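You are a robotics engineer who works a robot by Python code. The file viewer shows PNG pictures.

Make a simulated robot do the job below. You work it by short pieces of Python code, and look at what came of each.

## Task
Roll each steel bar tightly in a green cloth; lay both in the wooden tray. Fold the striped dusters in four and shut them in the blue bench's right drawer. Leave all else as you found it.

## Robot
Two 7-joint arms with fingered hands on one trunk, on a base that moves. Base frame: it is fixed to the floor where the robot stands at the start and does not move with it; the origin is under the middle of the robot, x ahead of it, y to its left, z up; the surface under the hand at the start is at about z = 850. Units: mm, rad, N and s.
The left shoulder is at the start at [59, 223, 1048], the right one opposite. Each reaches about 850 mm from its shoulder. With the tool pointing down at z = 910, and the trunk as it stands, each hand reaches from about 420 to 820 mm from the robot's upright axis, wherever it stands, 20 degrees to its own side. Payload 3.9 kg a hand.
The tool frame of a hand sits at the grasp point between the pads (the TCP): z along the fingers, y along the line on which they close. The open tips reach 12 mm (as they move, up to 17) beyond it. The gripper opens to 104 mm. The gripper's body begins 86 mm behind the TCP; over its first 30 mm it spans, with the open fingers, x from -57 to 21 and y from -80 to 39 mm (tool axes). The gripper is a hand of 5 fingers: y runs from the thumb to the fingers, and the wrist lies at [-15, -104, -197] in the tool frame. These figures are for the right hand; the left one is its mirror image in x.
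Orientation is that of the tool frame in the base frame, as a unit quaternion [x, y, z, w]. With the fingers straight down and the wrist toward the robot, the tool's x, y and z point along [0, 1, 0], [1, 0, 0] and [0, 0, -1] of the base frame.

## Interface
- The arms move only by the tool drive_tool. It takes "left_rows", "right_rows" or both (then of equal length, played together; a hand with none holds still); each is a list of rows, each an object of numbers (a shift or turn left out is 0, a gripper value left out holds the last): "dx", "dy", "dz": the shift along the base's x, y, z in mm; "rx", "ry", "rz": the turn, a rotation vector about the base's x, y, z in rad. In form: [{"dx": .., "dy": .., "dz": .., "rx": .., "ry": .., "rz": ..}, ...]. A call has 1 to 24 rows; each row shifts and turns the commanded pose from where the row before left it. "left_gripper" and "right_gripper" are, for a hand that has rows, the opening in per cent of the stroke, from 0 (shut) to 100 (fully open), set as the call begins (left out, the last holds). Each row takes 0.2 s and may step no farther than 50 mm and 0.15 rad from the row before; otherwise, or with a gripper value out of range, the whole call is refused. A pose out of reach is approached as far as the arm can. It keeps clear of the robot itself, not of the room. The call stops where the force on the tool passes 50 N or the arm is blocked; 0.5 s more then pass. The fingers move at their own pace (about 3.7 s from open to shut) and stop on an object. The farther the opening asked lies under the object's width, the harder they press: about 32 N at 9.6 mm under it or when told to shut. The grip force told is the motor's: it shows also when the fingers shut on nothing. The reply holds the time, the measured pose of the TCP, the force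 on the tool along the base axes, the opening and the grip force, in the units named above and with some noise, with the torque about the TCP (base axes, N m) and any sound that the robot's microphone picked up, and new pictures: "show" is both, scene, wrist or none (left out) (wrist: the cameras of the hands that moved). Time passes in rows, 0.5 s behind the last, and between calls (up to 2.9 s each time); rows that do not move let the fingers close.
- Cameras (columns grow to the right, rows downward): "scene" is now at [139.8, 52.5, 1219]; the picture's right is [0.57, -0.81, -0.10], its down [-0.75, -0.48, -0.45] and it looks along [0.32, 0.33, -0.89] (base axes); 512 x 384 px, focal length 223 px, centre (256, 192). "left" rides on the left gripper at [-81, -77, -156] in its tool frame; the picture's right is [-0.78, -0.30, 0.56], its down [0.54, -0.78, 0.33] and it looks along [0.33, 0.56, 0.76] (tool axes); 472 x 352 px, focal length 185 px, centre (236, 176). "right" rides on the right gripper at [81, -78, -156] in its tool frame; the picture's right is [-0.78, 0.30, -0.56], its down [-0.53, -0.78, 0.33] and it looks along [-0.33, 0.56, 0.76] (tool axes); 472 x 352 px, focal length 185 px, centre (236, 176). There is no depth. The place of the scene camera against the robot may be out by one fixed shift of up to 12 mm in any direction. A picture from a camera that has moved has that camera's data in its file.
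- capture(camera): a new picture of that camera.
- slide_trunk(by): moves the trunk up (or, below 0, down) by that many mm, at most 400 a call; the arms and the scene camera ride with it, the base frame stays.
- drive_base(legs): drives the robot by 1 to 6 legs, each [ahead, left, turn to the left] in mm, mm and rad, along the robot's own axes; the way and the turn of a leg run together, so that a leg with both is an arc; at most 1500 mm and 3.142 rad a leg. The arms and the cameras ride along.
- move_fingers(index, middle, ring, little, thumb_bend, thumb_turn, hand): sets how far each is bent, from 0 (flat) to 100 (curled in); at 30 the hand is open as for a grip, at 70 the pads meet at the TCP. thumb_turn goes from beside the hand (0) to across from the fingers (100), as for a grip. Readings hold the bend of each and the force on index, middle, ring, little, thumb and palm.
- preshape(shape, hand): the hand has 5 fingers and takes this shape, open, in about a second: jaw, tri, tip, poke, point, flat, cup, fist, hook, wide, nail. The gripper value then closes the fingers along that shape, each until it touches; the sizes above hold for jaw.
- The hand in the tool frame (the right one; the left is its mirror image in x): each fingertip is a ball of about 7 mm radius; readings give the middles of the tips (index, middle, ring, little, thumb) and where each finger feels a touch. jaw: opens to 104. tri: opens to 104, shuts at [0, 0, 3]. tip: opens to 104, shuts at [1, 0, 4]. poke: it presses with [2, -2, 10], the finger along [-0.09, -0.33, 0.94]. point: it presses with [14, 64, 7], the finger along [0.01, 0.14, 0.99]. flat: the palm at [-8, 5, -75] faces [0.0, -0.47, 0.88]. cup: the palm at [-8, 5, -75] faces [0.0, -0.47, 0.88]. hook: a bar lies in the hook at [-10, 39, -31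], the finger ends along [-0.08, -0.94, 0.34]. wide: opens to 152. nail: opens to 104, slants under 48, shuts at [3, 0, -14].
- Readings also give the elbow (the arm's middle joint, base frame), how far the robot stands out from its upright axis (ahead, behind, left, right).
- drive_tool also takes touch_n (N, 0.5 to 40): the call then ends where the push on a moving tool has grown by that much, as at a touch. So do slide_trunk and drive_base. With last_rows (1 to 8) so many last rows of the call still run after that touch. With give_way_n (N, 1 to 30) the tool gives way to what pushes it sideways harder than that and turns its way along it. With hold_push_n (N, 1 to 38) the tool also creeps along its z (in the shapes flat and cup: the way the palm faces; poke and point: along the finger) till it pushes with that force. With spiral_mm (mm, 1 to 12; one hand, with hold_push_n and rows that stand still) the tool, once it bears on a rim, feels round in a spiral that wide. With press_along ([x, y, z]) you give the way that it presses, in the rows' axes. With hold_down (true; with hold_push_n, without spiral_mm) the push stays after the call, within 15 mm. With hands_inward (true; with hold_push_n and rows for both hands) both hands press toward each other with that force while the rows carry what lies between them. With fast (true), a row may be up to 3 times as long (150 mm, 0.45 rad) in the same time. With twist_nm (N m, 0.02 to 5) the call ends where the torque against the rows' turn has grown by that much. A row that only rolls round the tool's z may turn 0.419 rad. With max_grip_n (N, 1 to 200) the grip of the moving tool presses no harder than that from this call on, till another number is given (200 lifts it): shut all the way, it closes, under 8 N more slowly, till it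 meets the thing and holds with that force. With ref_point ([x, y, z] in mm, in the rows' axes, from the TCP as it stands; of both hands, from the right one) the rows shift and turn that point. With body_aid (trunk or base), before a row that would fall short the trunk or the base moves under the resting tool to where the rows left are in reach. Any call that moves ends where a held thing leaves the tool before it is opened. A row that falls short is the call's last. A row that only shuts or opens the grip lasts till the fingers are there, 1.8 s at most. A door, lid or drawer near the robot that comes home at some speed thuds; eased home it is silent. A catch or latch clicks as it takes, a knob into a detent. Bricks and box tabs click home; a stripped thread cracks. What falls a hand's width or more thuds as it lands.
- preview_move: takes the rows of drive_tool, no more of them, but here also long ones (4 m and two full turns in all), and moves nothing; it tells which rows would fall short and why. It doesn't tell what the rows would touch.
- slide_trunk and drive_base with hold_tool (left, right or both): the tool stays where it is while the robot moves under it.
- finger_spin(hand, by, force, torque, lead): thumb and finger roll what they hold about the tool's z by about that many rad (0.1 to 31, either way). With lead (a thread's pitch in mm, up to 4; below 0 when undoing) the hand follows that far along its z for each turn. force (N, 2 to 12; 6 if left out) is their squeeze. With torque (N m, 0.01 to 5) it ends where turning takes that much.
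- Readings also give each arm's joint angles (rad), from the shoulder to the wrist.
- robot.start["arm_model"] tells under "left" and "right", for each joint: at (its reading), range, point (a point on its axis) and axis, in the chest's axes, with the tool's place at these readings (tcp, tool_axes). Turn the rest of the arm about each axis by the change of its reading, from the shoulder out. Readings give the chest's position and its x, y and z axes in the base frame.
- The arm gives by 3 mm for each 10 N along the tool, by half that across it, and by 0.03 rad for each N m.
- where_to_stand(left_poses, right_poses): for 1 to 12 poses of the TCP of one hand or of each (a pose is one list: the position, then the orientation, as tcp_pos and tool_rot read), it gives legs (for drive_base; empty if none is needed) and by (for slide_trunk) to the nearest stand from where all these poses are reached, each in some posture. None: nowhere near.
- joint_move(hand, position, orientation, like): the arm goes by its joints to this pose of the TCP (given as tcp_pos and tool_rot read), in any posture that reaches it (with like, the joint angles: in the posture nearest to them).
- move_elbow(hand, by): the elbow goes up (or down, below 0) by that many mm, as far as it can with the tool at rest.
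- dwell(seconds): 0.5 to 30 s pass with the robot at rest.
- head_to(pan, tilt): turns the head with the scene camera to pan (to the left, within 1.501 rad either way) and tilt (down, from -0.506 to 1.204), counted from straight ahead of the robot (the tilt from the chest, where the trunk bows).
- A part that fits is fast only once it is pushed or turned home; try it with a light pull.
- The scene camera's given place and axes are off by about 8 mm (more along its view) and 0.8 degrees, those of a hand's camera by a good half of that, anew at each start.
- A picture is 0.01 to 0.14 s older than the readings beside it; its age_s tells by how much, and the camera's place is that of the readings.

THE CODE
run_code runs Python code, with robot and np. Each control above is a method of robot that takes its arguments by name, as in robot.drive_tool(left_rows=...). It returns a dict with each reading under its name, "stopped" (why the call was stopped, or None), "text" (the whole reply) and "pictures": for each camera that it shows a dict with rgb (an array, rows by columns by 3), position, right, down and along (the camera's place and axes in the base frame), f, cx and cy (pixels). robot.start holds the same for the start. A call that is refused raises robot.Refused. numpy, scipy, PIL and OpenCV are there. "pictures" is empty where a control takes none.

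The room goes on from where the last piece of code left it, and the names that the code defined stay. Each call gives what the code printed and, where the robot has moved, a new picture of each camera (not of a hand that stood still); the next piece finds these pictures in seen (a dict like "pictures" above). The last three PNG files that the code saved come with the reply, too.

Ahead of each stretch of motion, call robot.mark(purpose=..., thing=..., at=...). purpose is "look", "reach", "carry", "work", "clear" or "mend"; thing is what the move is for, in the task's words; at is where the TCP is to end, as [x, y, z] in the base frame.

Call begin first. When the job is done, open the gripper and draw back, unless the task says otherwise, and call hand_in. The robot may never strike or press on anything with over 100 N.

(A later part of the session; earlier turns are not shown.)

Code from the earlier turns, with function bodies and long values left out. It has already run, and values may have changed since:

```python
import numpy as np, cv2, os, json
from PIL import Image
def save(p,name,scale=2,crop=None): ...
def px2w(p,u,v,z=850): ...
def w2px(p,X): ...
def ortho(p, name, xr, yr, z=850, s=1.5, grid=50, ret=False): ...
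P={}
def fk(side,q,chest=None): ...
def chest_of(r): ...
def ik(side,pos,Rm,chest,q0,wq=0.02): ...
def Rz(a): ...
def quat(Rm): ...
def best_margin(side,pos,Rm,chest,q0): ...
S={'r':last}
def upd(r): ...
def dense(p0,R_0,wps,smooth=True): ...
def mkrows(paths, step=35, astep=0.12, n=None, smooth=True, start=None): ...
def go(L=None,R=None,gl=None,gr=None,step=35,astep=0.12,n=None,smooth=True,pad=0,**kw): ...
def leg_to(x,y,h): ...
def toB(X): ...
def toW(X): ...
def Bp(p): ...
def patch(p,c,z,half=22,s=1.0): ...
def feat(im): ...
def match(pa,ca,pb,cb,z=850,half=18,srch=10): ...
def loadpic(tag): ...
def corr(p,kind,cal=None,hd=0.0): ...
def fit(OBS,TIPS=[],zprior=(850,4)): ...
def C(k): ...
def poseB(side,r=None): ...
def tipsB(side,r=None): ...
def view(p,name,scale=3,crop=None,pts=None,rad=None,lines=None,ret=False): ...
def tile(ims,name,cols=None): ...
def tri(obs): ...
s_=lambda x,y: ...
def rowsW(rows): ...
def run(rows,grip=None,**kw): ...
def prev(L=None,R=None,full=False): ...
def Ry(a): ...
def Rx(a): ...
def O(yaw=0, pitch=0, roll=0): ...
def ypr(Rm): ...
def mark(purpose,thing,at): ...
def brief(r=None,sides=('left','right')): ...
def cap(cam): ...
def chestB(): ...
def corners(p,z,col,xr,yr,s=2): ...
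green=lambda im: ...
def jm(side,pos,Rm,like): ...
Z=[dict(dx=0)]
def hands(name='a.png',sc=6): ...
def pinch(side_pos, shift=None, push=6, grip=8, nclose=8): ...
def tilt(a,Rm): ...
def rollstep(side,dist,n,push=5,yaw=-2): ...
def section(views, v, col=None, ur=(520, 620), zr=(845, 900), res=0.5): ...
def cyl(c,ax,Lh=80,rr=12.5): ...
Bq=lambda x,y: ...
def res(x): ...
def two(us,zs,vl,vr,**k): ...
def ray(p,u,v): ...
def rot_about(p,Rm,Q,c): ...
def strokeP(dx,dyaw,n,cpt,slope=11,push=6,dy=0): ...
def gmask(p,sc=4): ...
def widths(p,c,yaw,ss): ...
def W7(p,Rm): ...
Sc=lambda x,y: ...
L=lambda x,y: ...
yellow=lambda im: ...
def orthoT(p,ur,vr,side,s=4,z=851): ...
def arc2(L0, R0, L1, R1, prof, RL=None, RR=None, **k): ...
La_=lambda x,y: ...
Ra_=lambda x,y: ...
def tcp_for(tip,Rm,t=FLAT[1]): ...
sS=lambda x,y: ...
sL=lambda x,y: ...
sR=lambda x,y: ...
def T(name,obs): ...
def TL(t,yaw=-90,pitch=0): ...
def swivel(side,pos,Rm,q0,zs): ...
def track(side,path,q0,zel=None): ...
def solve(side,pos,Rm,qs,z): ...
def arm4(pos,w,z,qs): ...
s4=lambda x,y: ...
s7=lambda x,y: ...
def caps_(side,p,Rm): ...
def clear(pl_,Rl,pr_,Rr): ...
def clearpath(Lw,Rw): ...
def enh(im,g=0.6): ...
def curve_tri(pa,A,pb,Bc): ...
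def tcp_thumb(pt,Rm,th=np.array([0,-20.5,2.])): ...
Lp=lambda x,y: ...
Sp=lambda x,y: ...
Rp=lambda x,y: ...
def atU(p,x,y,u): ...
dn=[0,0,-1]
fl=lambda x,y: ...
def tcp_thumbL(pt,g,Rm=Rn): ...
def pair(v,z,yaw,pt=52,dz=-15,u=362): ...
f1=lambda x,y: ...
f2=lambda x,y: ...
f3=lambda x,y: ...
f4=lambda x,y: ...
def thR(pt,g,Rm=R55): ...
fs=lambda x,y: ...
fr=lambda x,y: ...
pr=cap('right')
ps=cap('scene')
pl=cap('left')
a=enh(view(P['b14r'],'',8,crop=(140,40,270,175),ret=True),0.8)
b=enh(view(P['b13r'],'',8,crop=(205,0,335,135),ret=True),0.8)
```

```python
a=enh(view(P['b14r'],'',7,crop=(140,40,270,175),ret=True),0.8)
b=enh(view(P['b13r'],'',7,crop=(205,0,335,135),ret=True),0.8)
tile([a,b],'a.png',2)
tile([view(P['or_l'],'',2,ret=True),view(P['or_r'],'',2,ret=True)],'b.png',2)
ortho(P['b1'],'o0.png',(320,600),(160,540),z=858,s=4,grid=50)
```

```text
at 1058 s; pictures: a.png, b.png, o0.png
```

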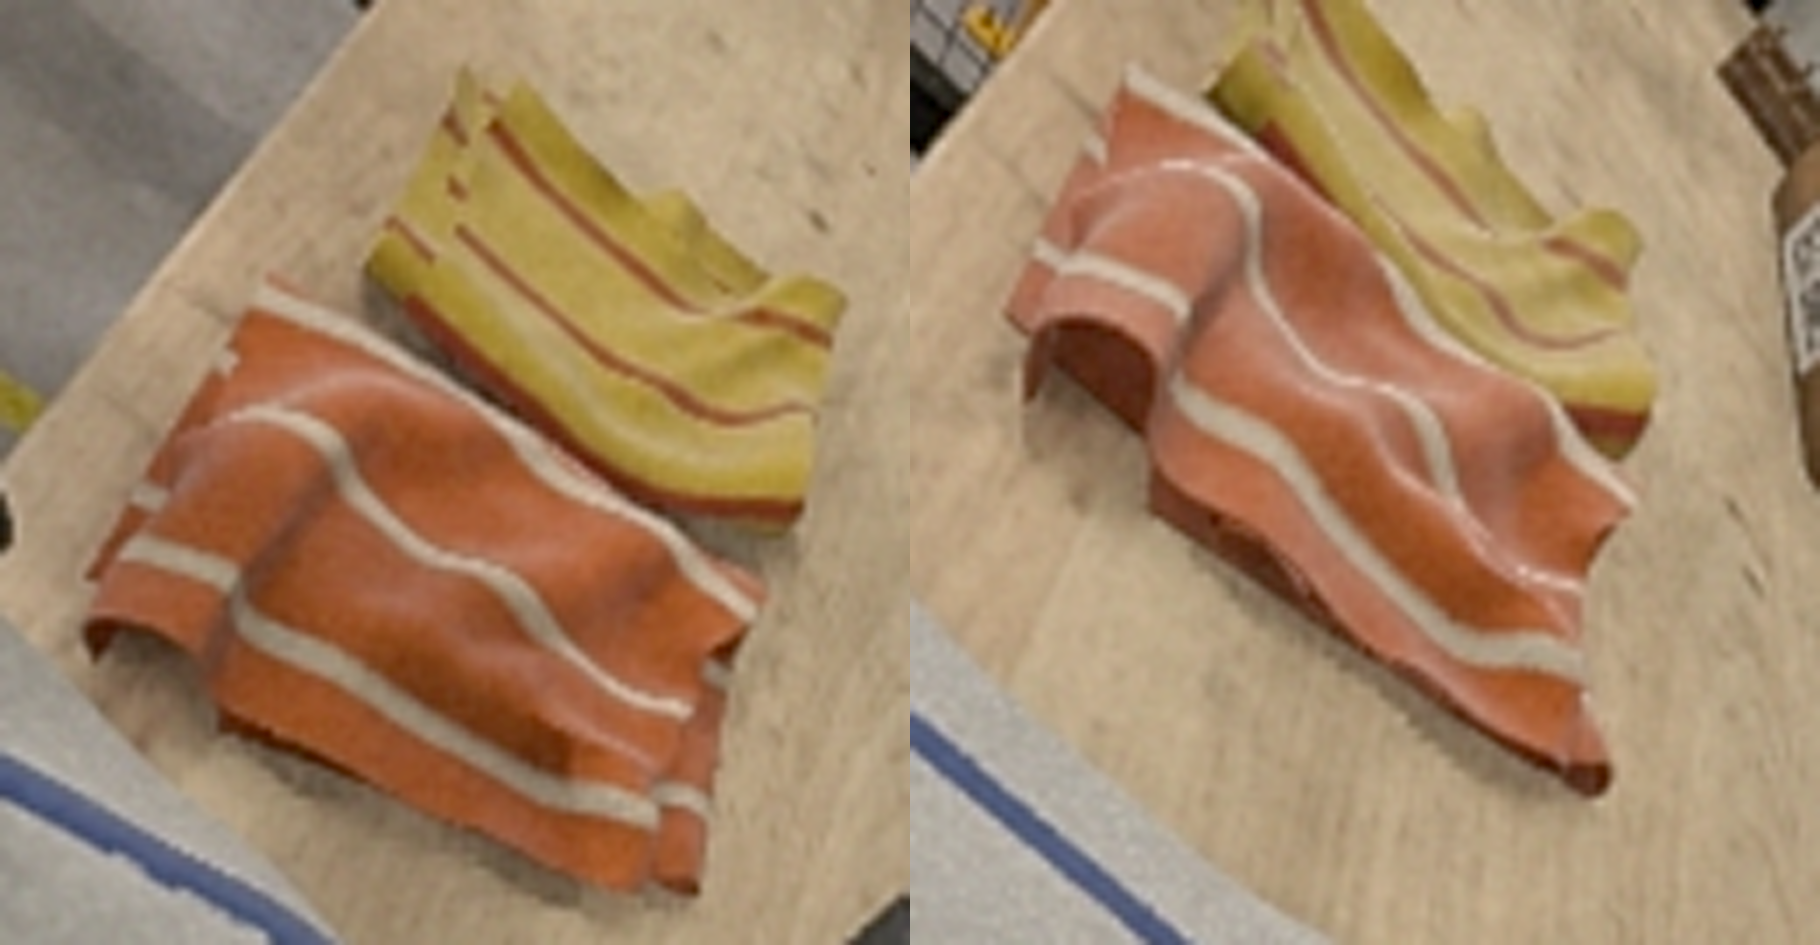

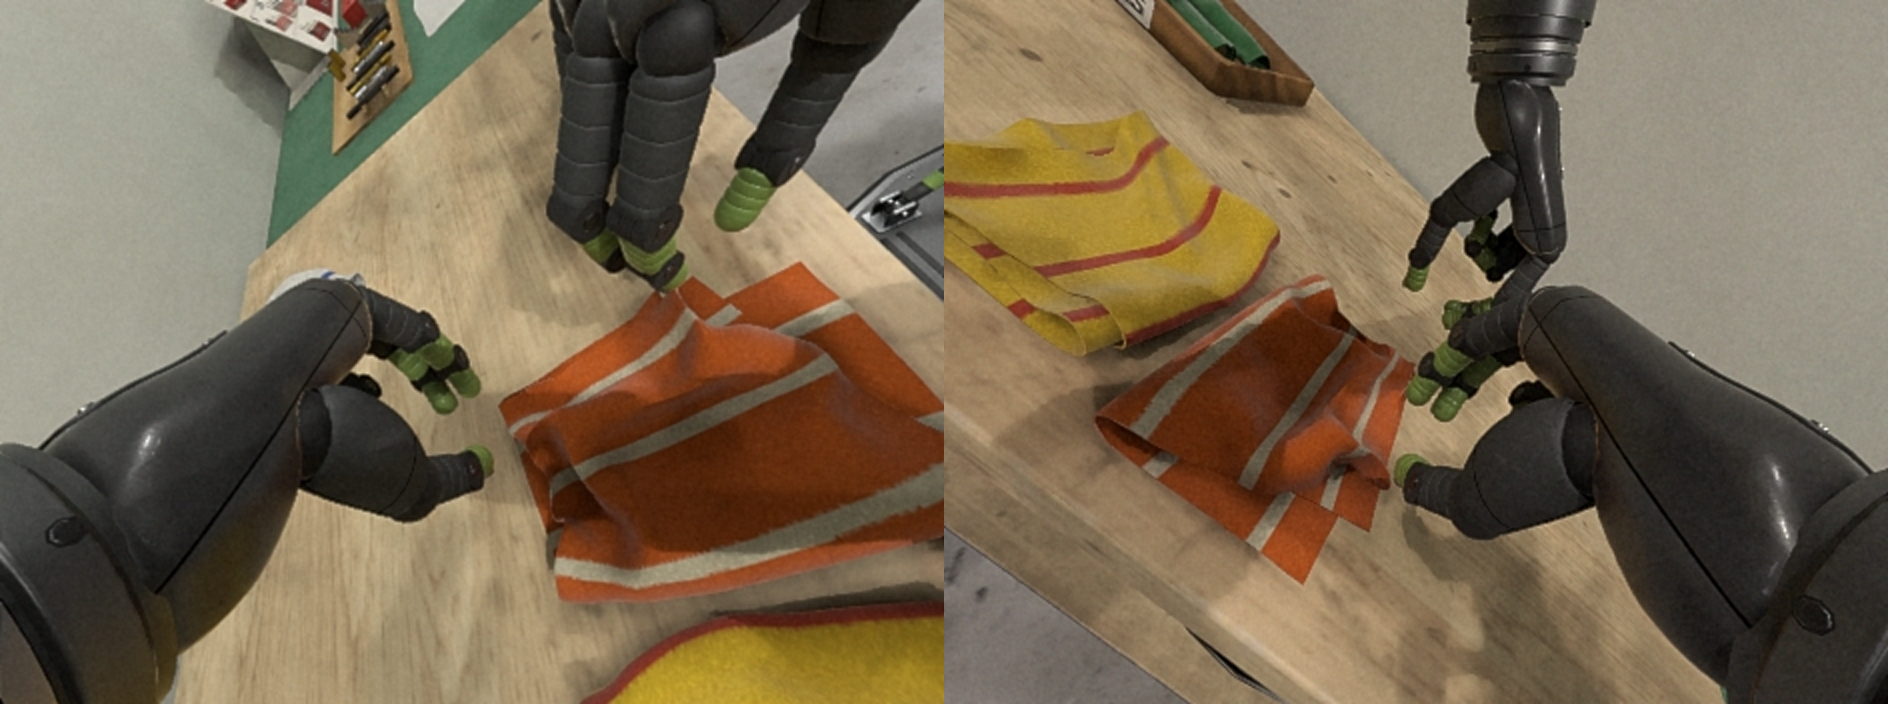

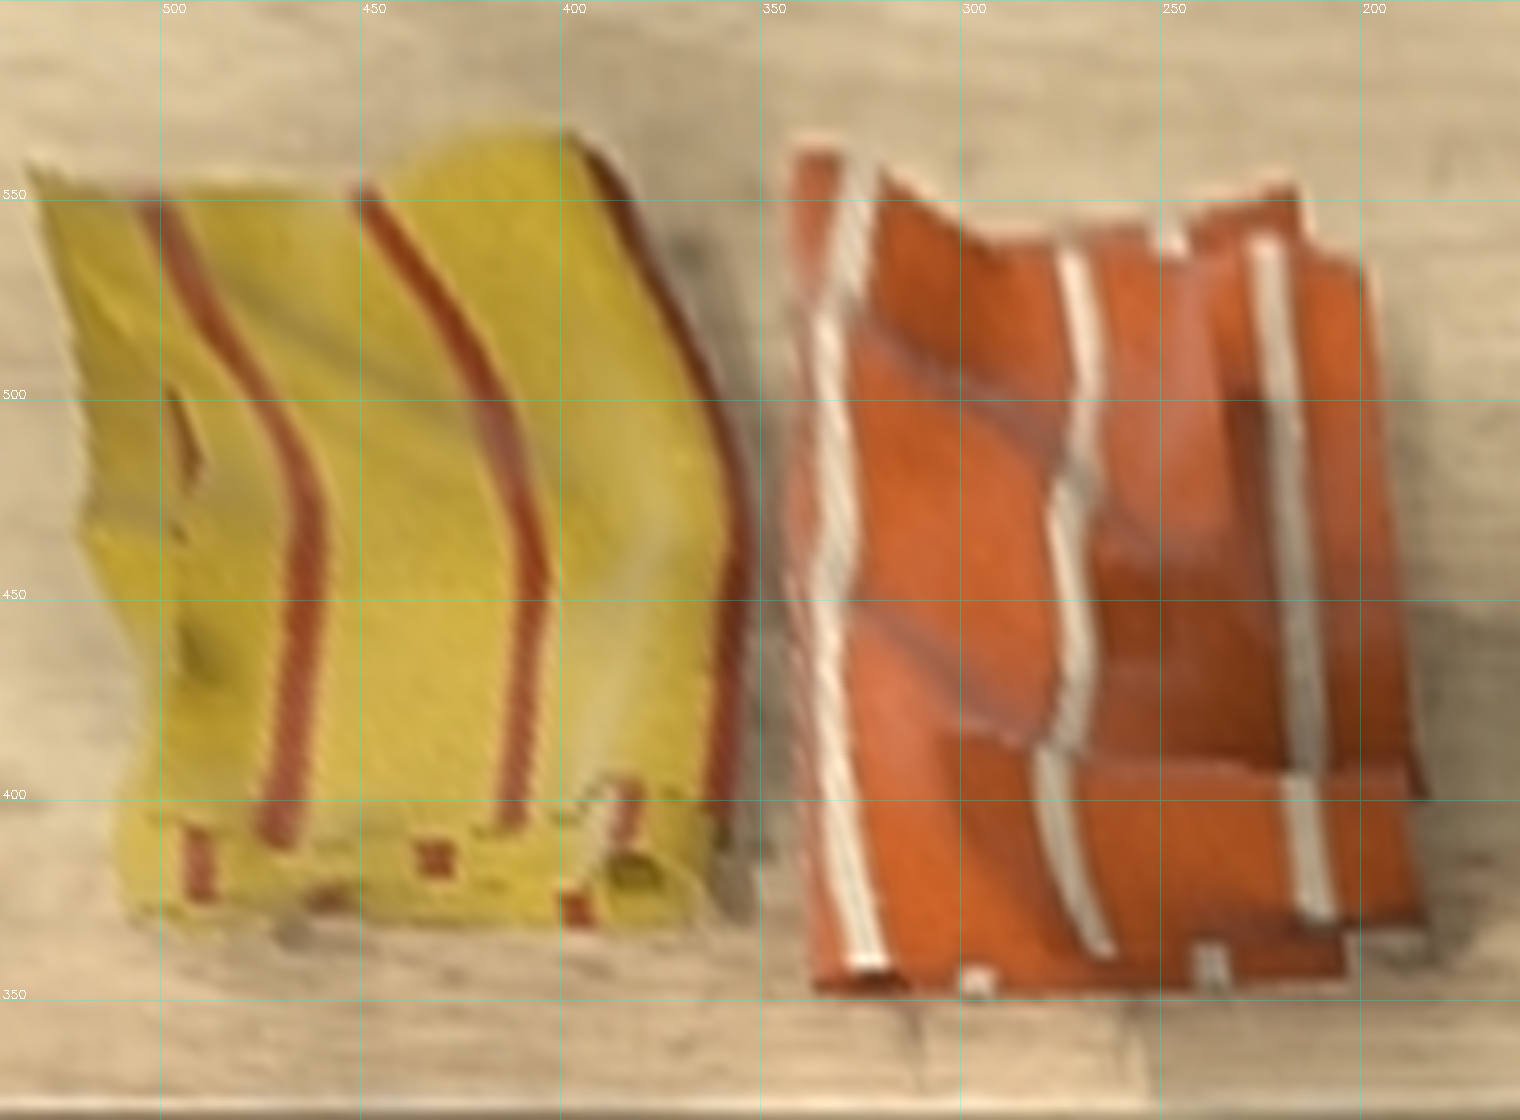

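```python
Lw=[((290,350,935),O(-6,46)),((360,435,925),O(-4,38))]
Rw=[((225,40,905),O(12,32)),((285,150,925),O(20,45))]
prev(L=Lw,R=Rw); clearpath(Lw,Rw)
mark('reach','yellow striped duster',(360,435,925))
go(L=Lw,R=Rw,gl=26,gr=26,step=35)
brief()
pl=cap('left'); pr=cap('right'); ps=cap('scene'); P['y1l']=pl; P['y1r']=pr; P['y1s']=ps
Image.fromarray(enh(view(pl,'',5,crop=(130,130,340,340),ret=True),0.8)).save('a.png')
Image.fromarray(enh(view(pr,'',5,crop=(0,30,240,240),ret=True),0.8)).save('b.png')
ortho(pl,'o0.png',(320,600),(330,560),z=856,s=3.5,grid=25)
```

```text
PREV: every row is in reach
clear [(np.float64(140.9), 0, 0), (np.float64(161.8), 0, 0)]
t 1060.7 stopped: None
  left [360.1 434.  925.3] [-4.3 37.9  0.1] F [-0.3 -0.1 -0.1] gap 25.5 grip 0.0 ff [0.0, 0.0, 0.0, 0.0, 0.0, 0.1] elb [-119.  578. 1070.] m 0.98 j4
  right [286.4 149.1 925.4] [20.  44.8 -0.1] F [0.3 0.  0. ] gap 26.2 grip 0.2 ff [0.0, 0.1, 0.1, 0.1, 0.0, 0.1] elb [ -16. -219.  940.] m 0.68 j2
at 1061 s; pictures: scene, right, left, a.png, b.png, o0.png
```

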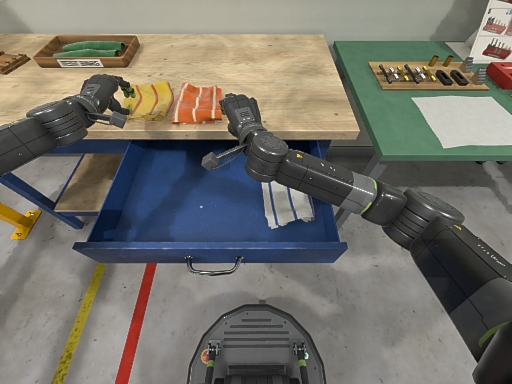

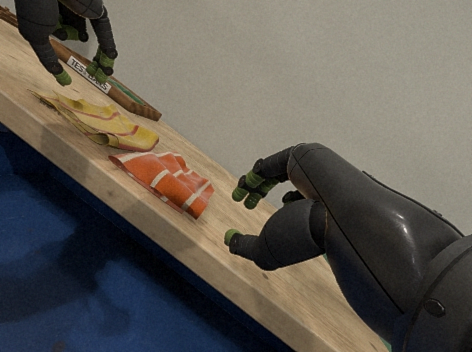

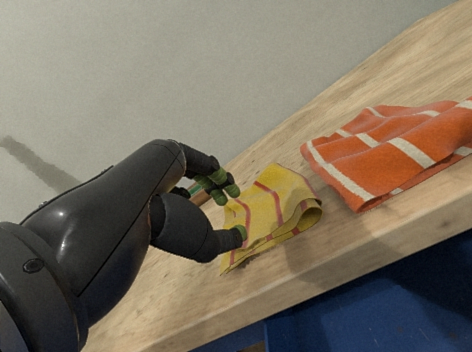

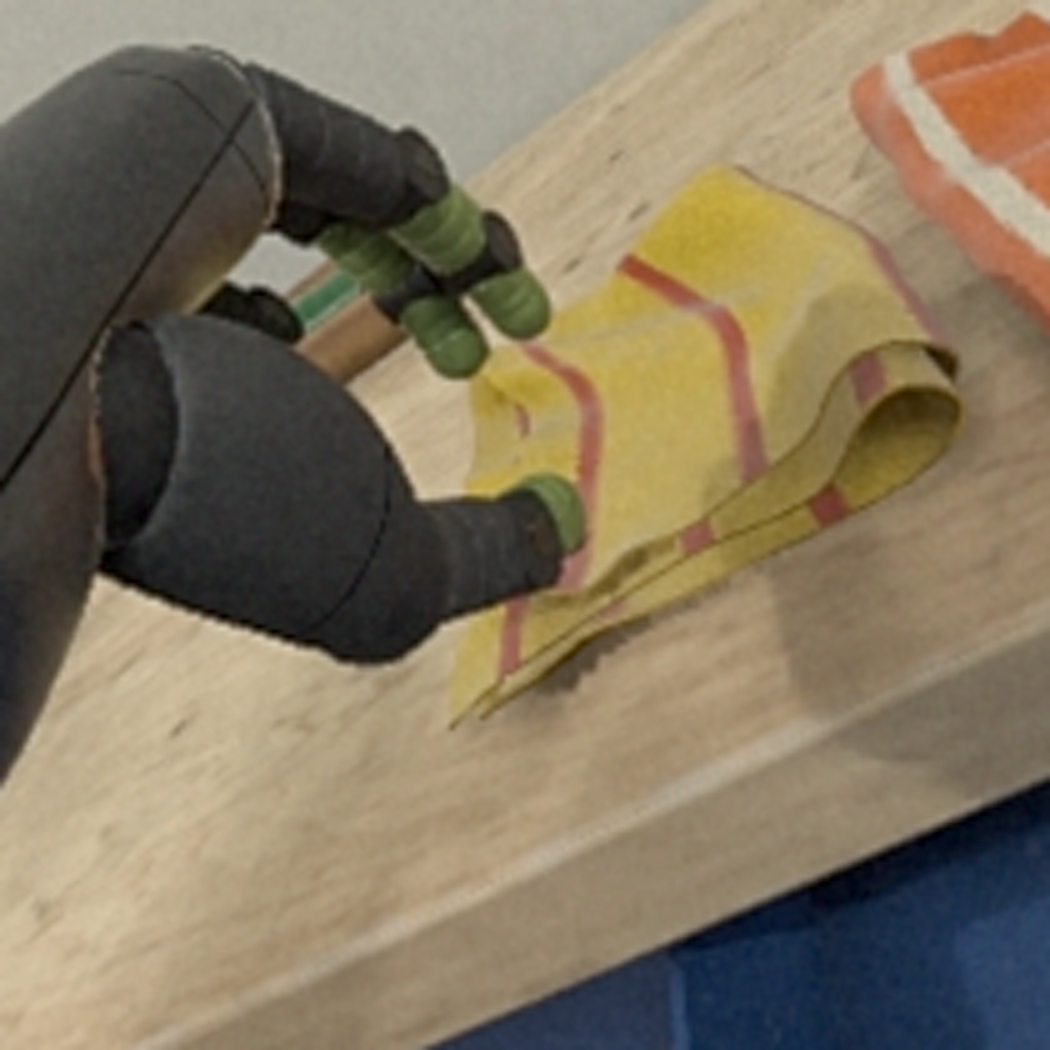

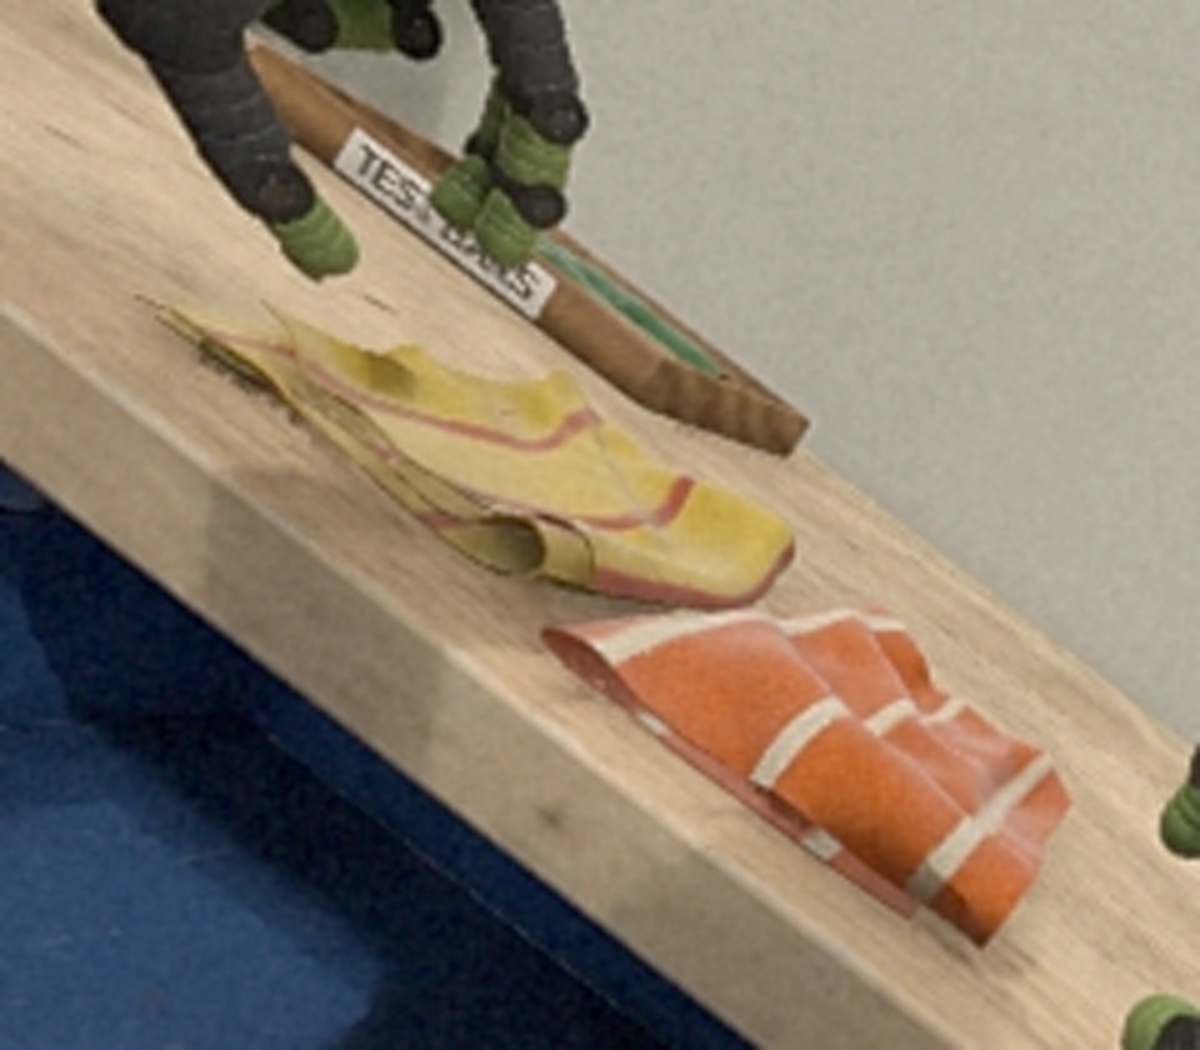

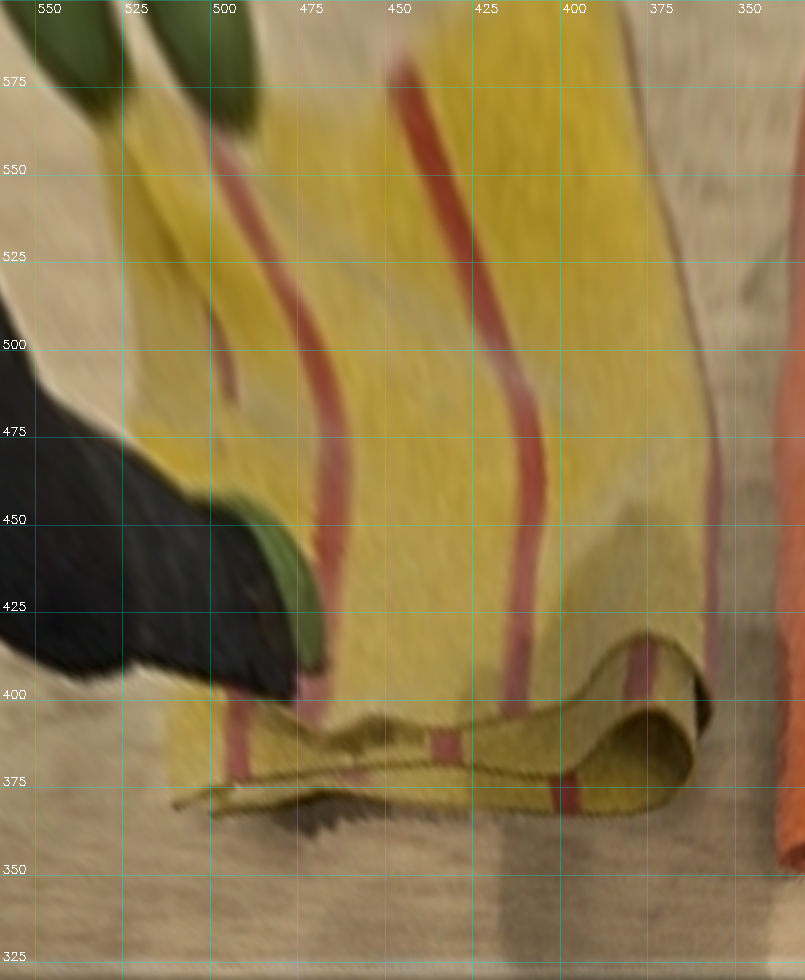

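```python
L28=O(-4,28); L55=O(-6,55)
def thL(pt,g,Rm=L55): return np.array(pt,float)-Rm@np.array([0,-(g/2+7.5),2.5])
Lw=[(thL((420,437,890),26,L28),L28),(thL((432,437,872),26,L28),L28)]
prev(L=Lw+[(thL((348,437,862),26,L28),L28)])
mark('reach','yellow striped duster',thL((432,437,862),26,L28))
go(L=Lw,step=22)
run({'left':[dict(dz=-3)]*3+Z*3},hold_push_n=4,press_along=dn); brief(sides=['left'])
mark('work','yellow striped duster: slide it to the bench edge',thL((348,437,862),26,L28))
run({'left':[dict(dx=-8.4)]*10},hold_push_n=4,press_along=dn); brief(sides=['left'])
pl=cap('left'); pr=cap('right'); ps=cap('scene')
Image.fromarray(enh(view(pl,'',5,crop=(150,150,360,352),ret=True),0.8)).save('a.png')
Image.fromarray(enh(view(pr,'',6,crop=(0,40,170,200),ret=True),0.7)).save('b.png')
```

```text
PREV: every row is in reach
t 1064.0 stopped: None
  left [448.7 436.3 872.3] [-3.5 28.1 -0.3] F [-0.7  0.5  5. ] gap 26.9 grip 0.1 ff [0.0, 0.0, 0.0, 0.0, 0.1, 0.0] elb [ -20.  490. 1104.] m 0.51 j3
t 1066.4 stopped: None
  left [365.5 435.9 874.5] [-3.4 28.4 -0.3] F [ 1.  -0.   3.8] gap 28.6 grip 0.0 ff [0.0, 0.1, 0.1, 0.0, 0.0, 0.0] elb [ -95.  564. 1078.] m 0.89 j3
at 1067 s; pictures: scene, left, a.png, b.png
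```

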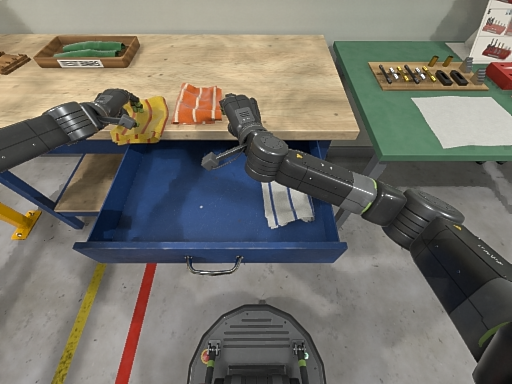

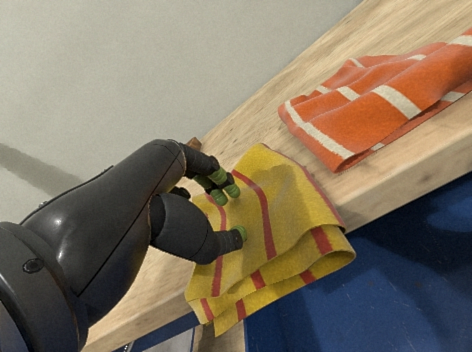

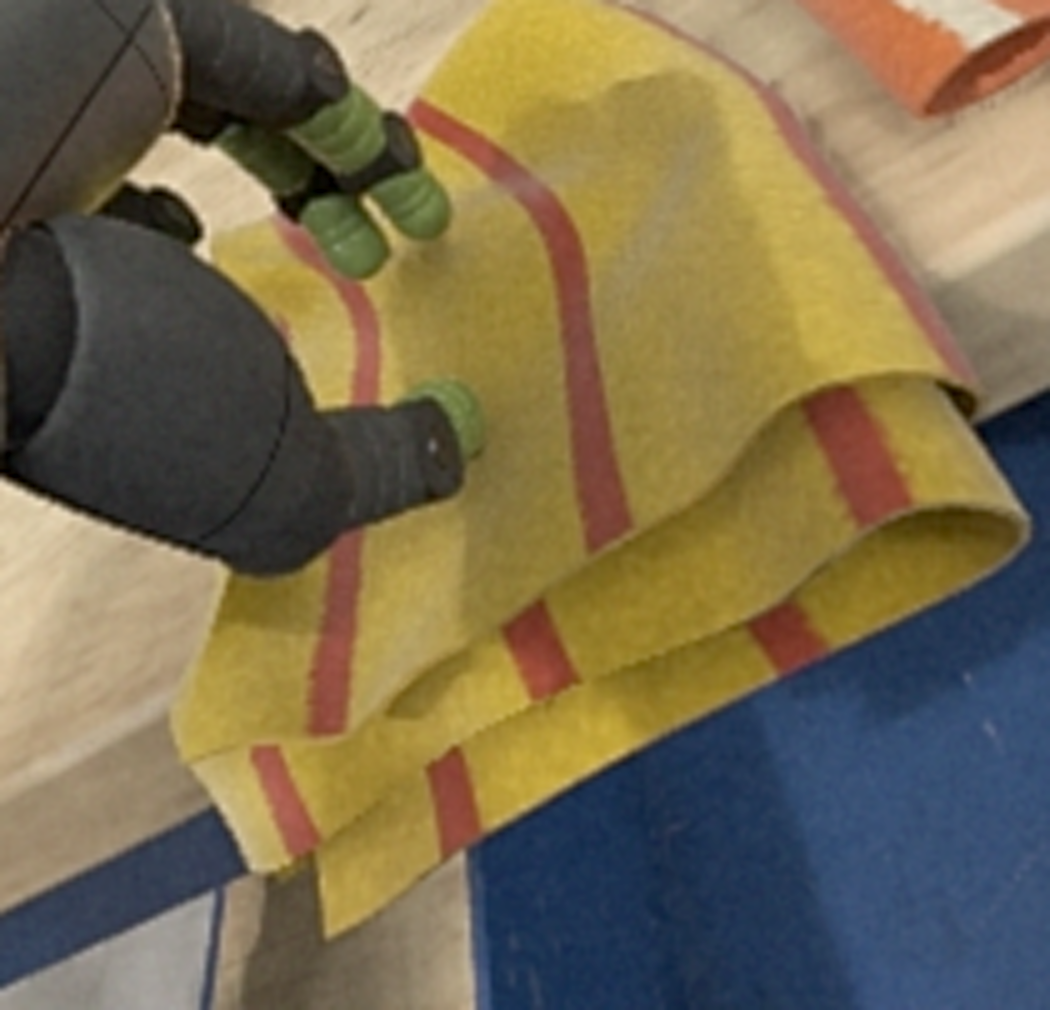

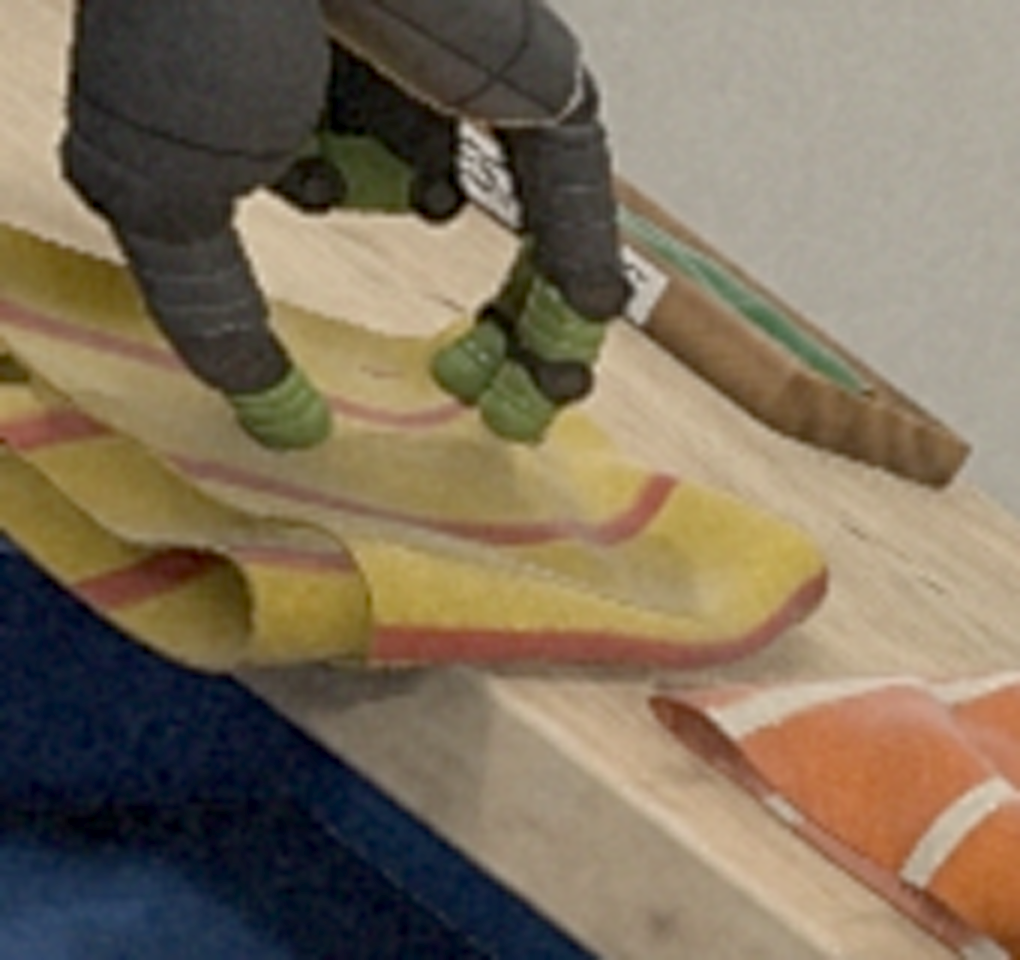

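```python
Lw=[(thL((350,437,890),28,L28),L28),(thL((325,436,912),36,O(-5,35)),O(-5,35)),(thL((255,434,900),46,O(-6,47)),O(-6,47)),(thL((228,432,855),54),L55),(thL((232,430,815),54),L55)]
prev(L=Lw)
mark('reach','yellow striped duster: near edge',thL((232,430,815),54))
go(L=Lw,gl=54,step=28)
brief(sides=['left'])
pl=cap('left'); pr=cap('right'); ps=cap('scene')
Image.fromarray(enh(view(pl,'',6,crop=(180,110,350,270),ret=True),0.6)).save('a.png')
Image.fromarray(enh(view(pr,'',6,crop=(0,40,170,200),ret=True),0.7)).save('b.png')
view(ps,'s0.png',9,crop=(95,80,195,160))
```

```text
PREV: every row is in reach
t 1069.0 stopped: None
  left [248.8 428.5 842.1] [-6.  54.8  0. ] F [ 0.  -0.3  0.3] gap 57.1 grip 0.0 ff [0.0, 0.1, 0.0, 0.0, 0.1, 0.1] elb [-210.  599. 1002.] m 0.63 j7
at 1069 s; pictures: scene, left, a.png, b.png, s0.png
```

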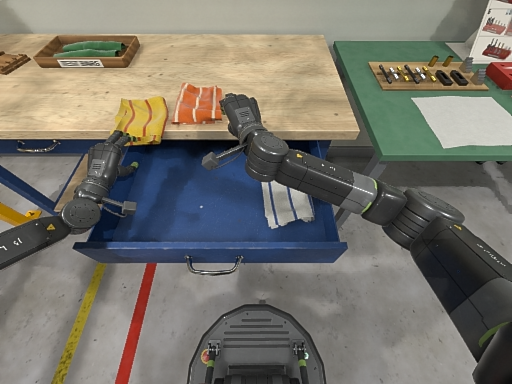

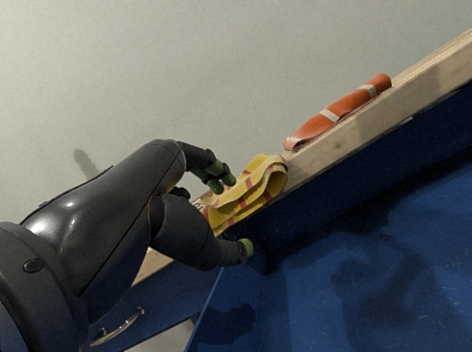

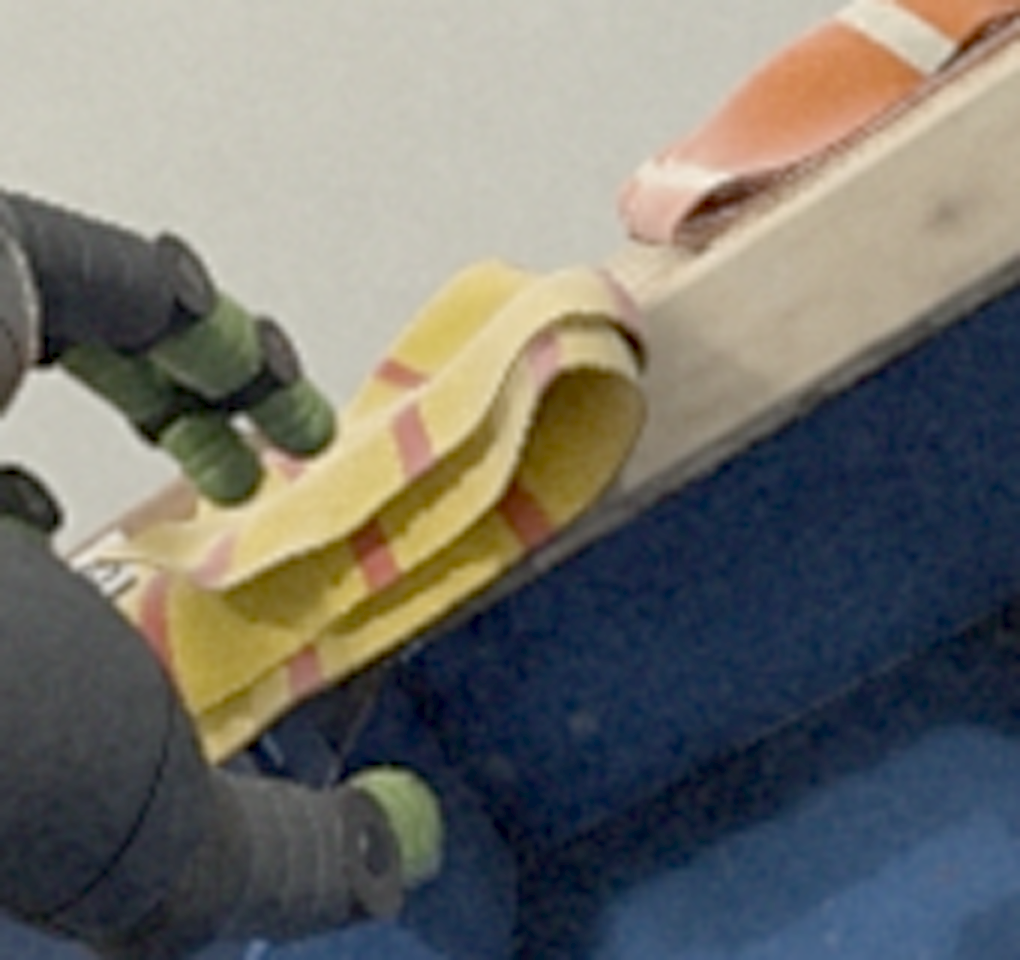

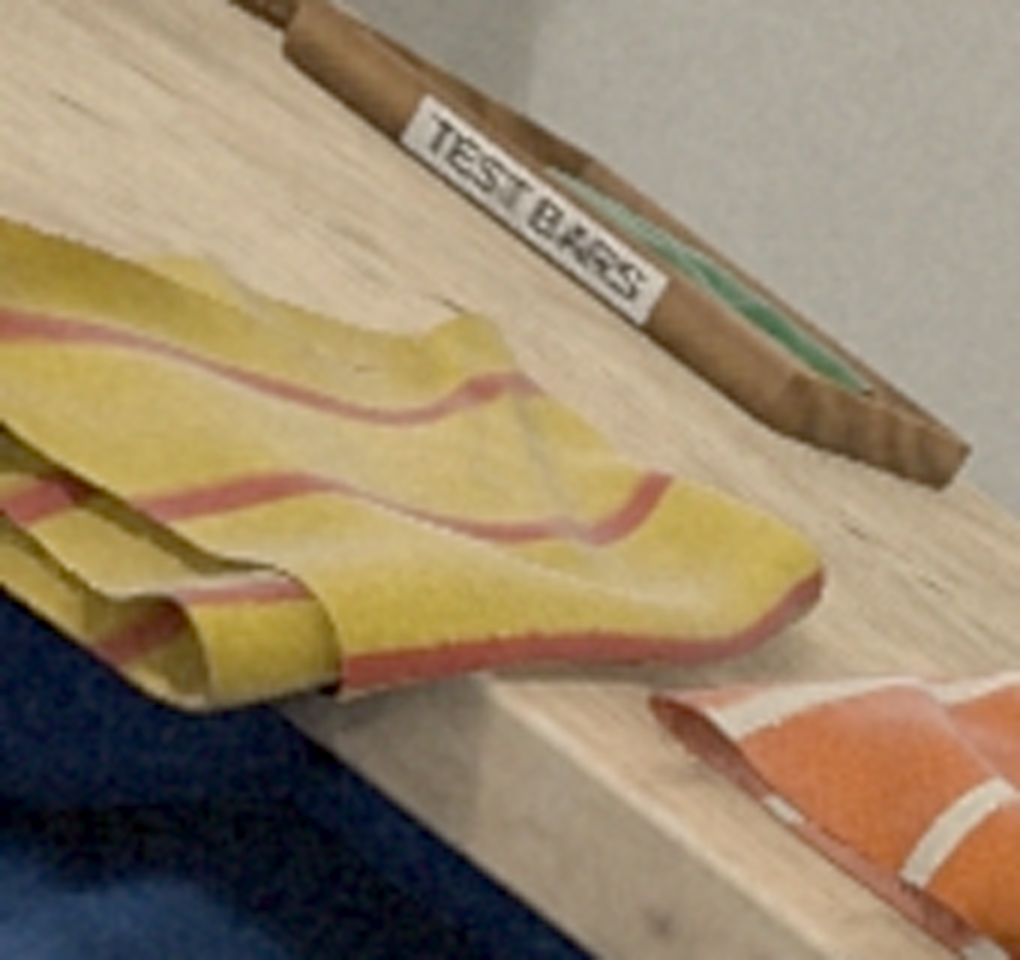

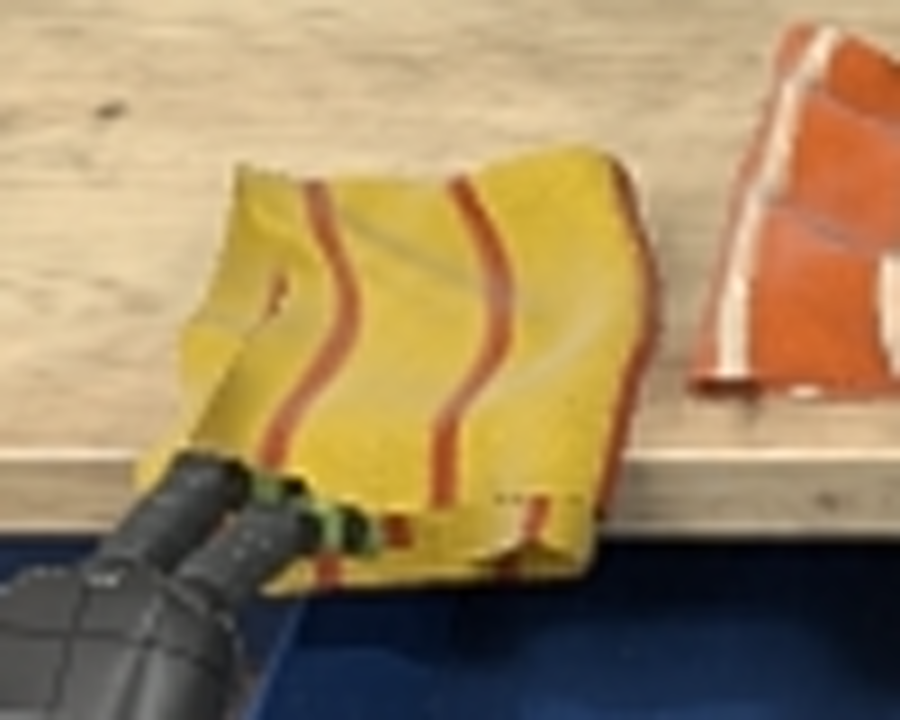

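```python
fl=lambda x,y:(pl,(180+x/6,110+y/6)); fr=lambda x,y:(pr,(x/6,40+y/6)); fs=lambda x,y:(ps,(95+x/9,80+y/9))
T('top s2',[fl(418,472),fr(150,512),fs(443,503)]); T('2nd',[fl(382,585),fr(15,517),fs(398,545)]); T('3rd',[fl(538,542),fr(118,660),fs(507,578)]); T('3rd s1',[fl(305,692),fs(328,585)]); T('top s1',[fl(205,582),fs(268,470)])
print(tipsB('left').round(0))
```

```text
top s2 [309.3 413.5 846.9] [[-0.2, -0.1], [2.2, -0.1], [-0.2, 0.6]]
2nd [306.5 434.2 830.4] [[-0.3, -0.0], [2.5, -0.4], [0.0, 0.7]]
3rd [302.7 399.3 821. ] [[-0.2, 0.2], [0.5, -0.6], [0.2, 0.2]]
3rd s1 [301.3 461.  819.9] [[0.0, -0.0], [-0.0, -0.0]]
top s1 [323.4 474.9 850.9] [[0.8, -0.2], [-0.5, 0.0]]
[[271. 417. 868.]
 [273. 435. 868.]
 [203. 459. 868.]
 [198. 470. 869.]
 [230. 430. 810.]]
at 1069 s; pictures: none, as the robot has not moved
```

```python
Lw=[(thL((262,428,806),66),L55),(thL((316,428,805),70),L55),(thL((317,428,835),56),L55),(thL((319,428,855),40),L55),(thL((322,428,859),34),L55)]
prev(L=Lw)
mark('reach','yellow striped duster: near edge',thL((322,428,859),2))
go(L=Lw[:2],gl=68,step=16)
go(L=Lw[2:],gl=34,step=9)
brief(sides=['left']); print(tipsB('left').round(0))
pl=cap('left'); pr=cap('right'); ps=cap('scene')
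Image.fromarray(enh(view(pl,'',6,crop=(190,140,360,300),ret=True),0.6)).save('a.png')
Image.fromarray(enh(view(pr,'',6,crop=(0,20,170,180),ret=True),0.7)).save('b.png')
```

```text
PREV: every row is in reach
t 1072.3 stopped: None
  left [334.  426.2 880.3] [-6.  55.  -0.1] F [ 0.1 -0.1  0. ] gap 32.6 grip 0.0 ff [0.0, 0.1, 0.0, 0.0, 0.0, 0.0] elb [-157.  574.  988.] m 0.75 j7
[[350. 415. 897.]
 [352. 433. 898.]
 [287. 456. 907.]
 [282. 470. 908.]
 [322. 428. 857.]]
at 1073 s; pictures: scene, left, a.png, b.png
```

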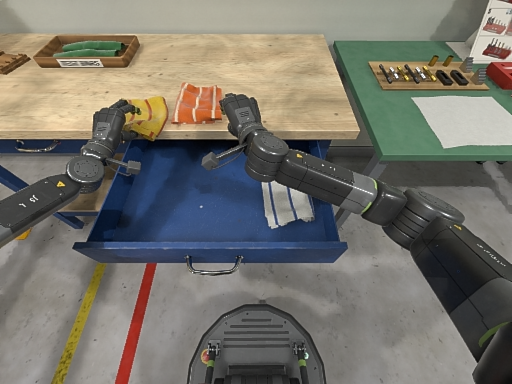

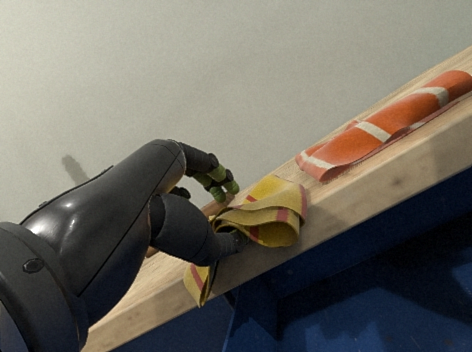

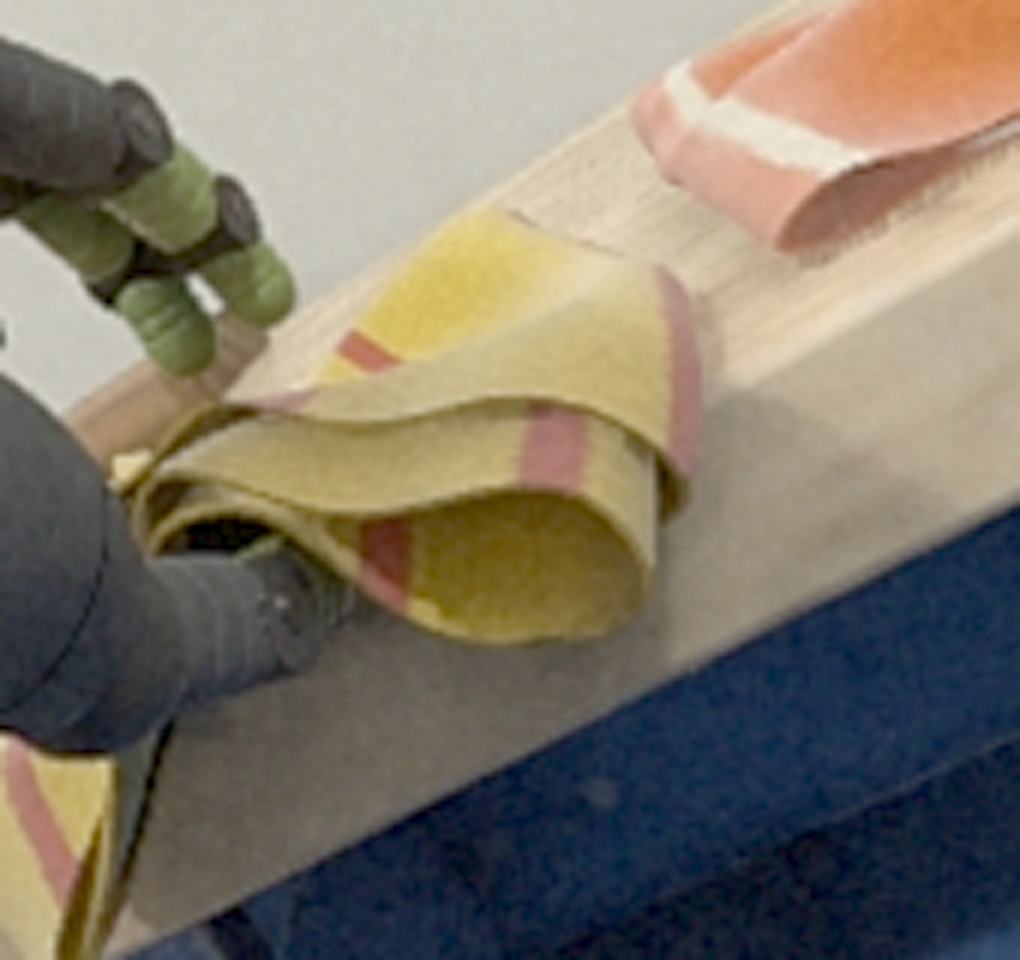

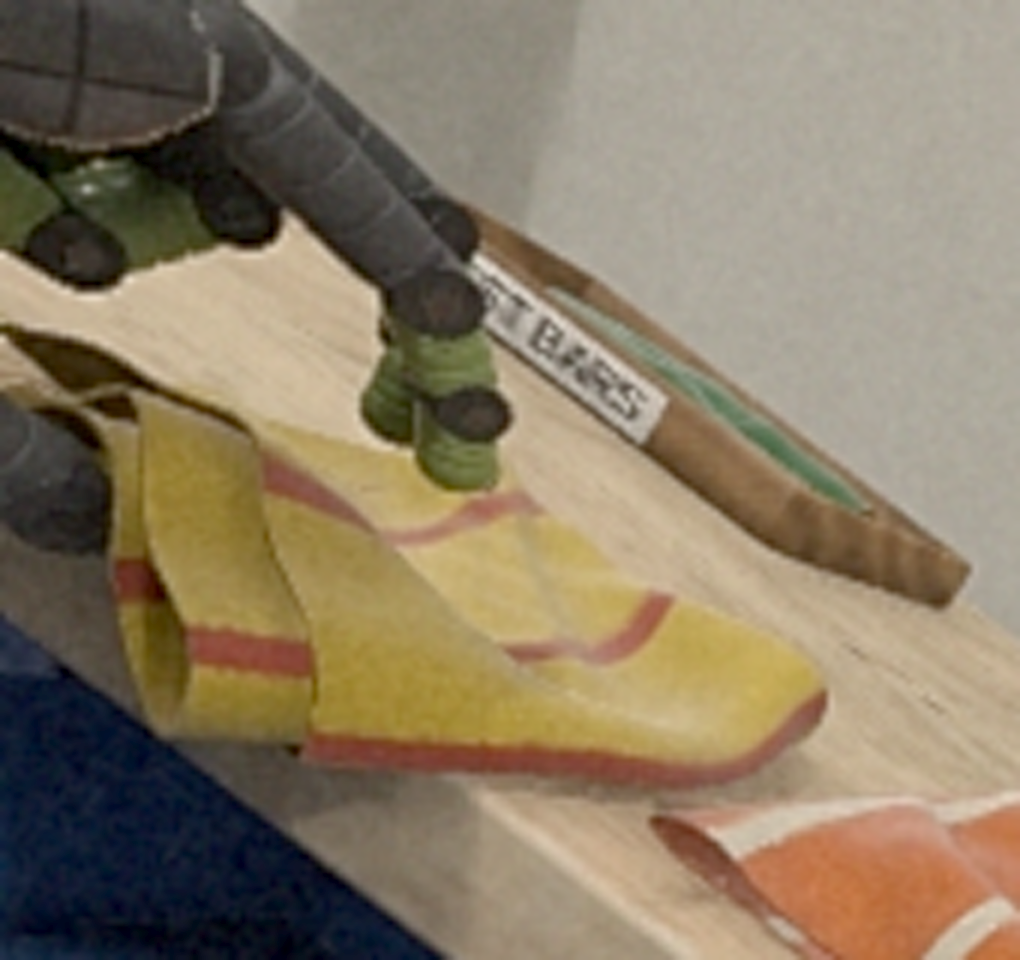

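```python
fl=lambda x,y:(pl,(190+x/6,140+y/6)); fr=lambda x,y:(pr,(x/6,20+y/6))
T('top s2',[fl(275,403),fr(263,468)]); T('top s3',[fl(680,475),fr(308,747)]); T('2nd s3',[fl(550,490),fr(190,643)]); T('3rd',[fl(385,597),fr(117,580)])
```

```text
top s2 [310.7 413.1 885.6] [[-0.7, -0.5], [-0.1, 0.7]]
top s3 [302.5 369.6 850.1] [[-0.2, -0.2], [-0.1, 0.2]]
2nd s3 [286.9 382.2 862.1] [[-0.6, -0.5], [-0.2, 0.4]]
3rd [295.4 410.  857.7] [[-0.4, -0.4], [-0.1, 0.3]]
at 1073 s; pictures: none, as the robot has not moved
```

```python
go(L=[(thL((325,427,860),2),L55)],gl=0,n=6,pad=2,max_grip_n=12)
brief(sides=['left']); print(S['r']['left_fingertips'])
mark('carry','yellow striped duster',(345,425,935))
go(L=[((331,427,895),O(-6,52)),((345,425,935),O(-6,44))],step=14)
brief(sides=['left'])
pl=cap('left'); pr=cap('right'); ps=cap('scene')
Image.fromarray(enh(view(pl,'',6,crop=(170,170,340,330),ret=True),0.6)).save('a.png')
Image.fromarray(enh(view(pr,'',6,crop=(0,0,170,170),ret=True),0.7)).save('b.png')
```

```text
t 1074.9 stopped: None
  left [328.1 427.1 868.6] [-6.5 54.9  0.6] F [0.5 0.1 1. ] gap 0.0 grip 12.0 ff [0.0, 0.1, 0.0, 0.0, 0.0, 0.1] elb [-159.  575.  988.] m 0.70 j7
[[-10.6, 4.5, 5.8], [7.9, 6.6, 6.5], [24.9, -6.7, -58.7], [36.0, -8.4, -65.7], [-0.2, -11.4, 3.7]]
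t 1076.5 stopped: None
  left [344.6 425.7 934.4] [-5.7 44.  -0.3] F [-0.2 -0.1  0. ] gap 0.0 grip 12.2 ff [0.0, 0.0, 0.0, 0.0, 0.0, 0.0] elb [-137.  587. 1062.] m 0.89 j4
at 1077 s; pictures: scene, left, a.png, b.png
```

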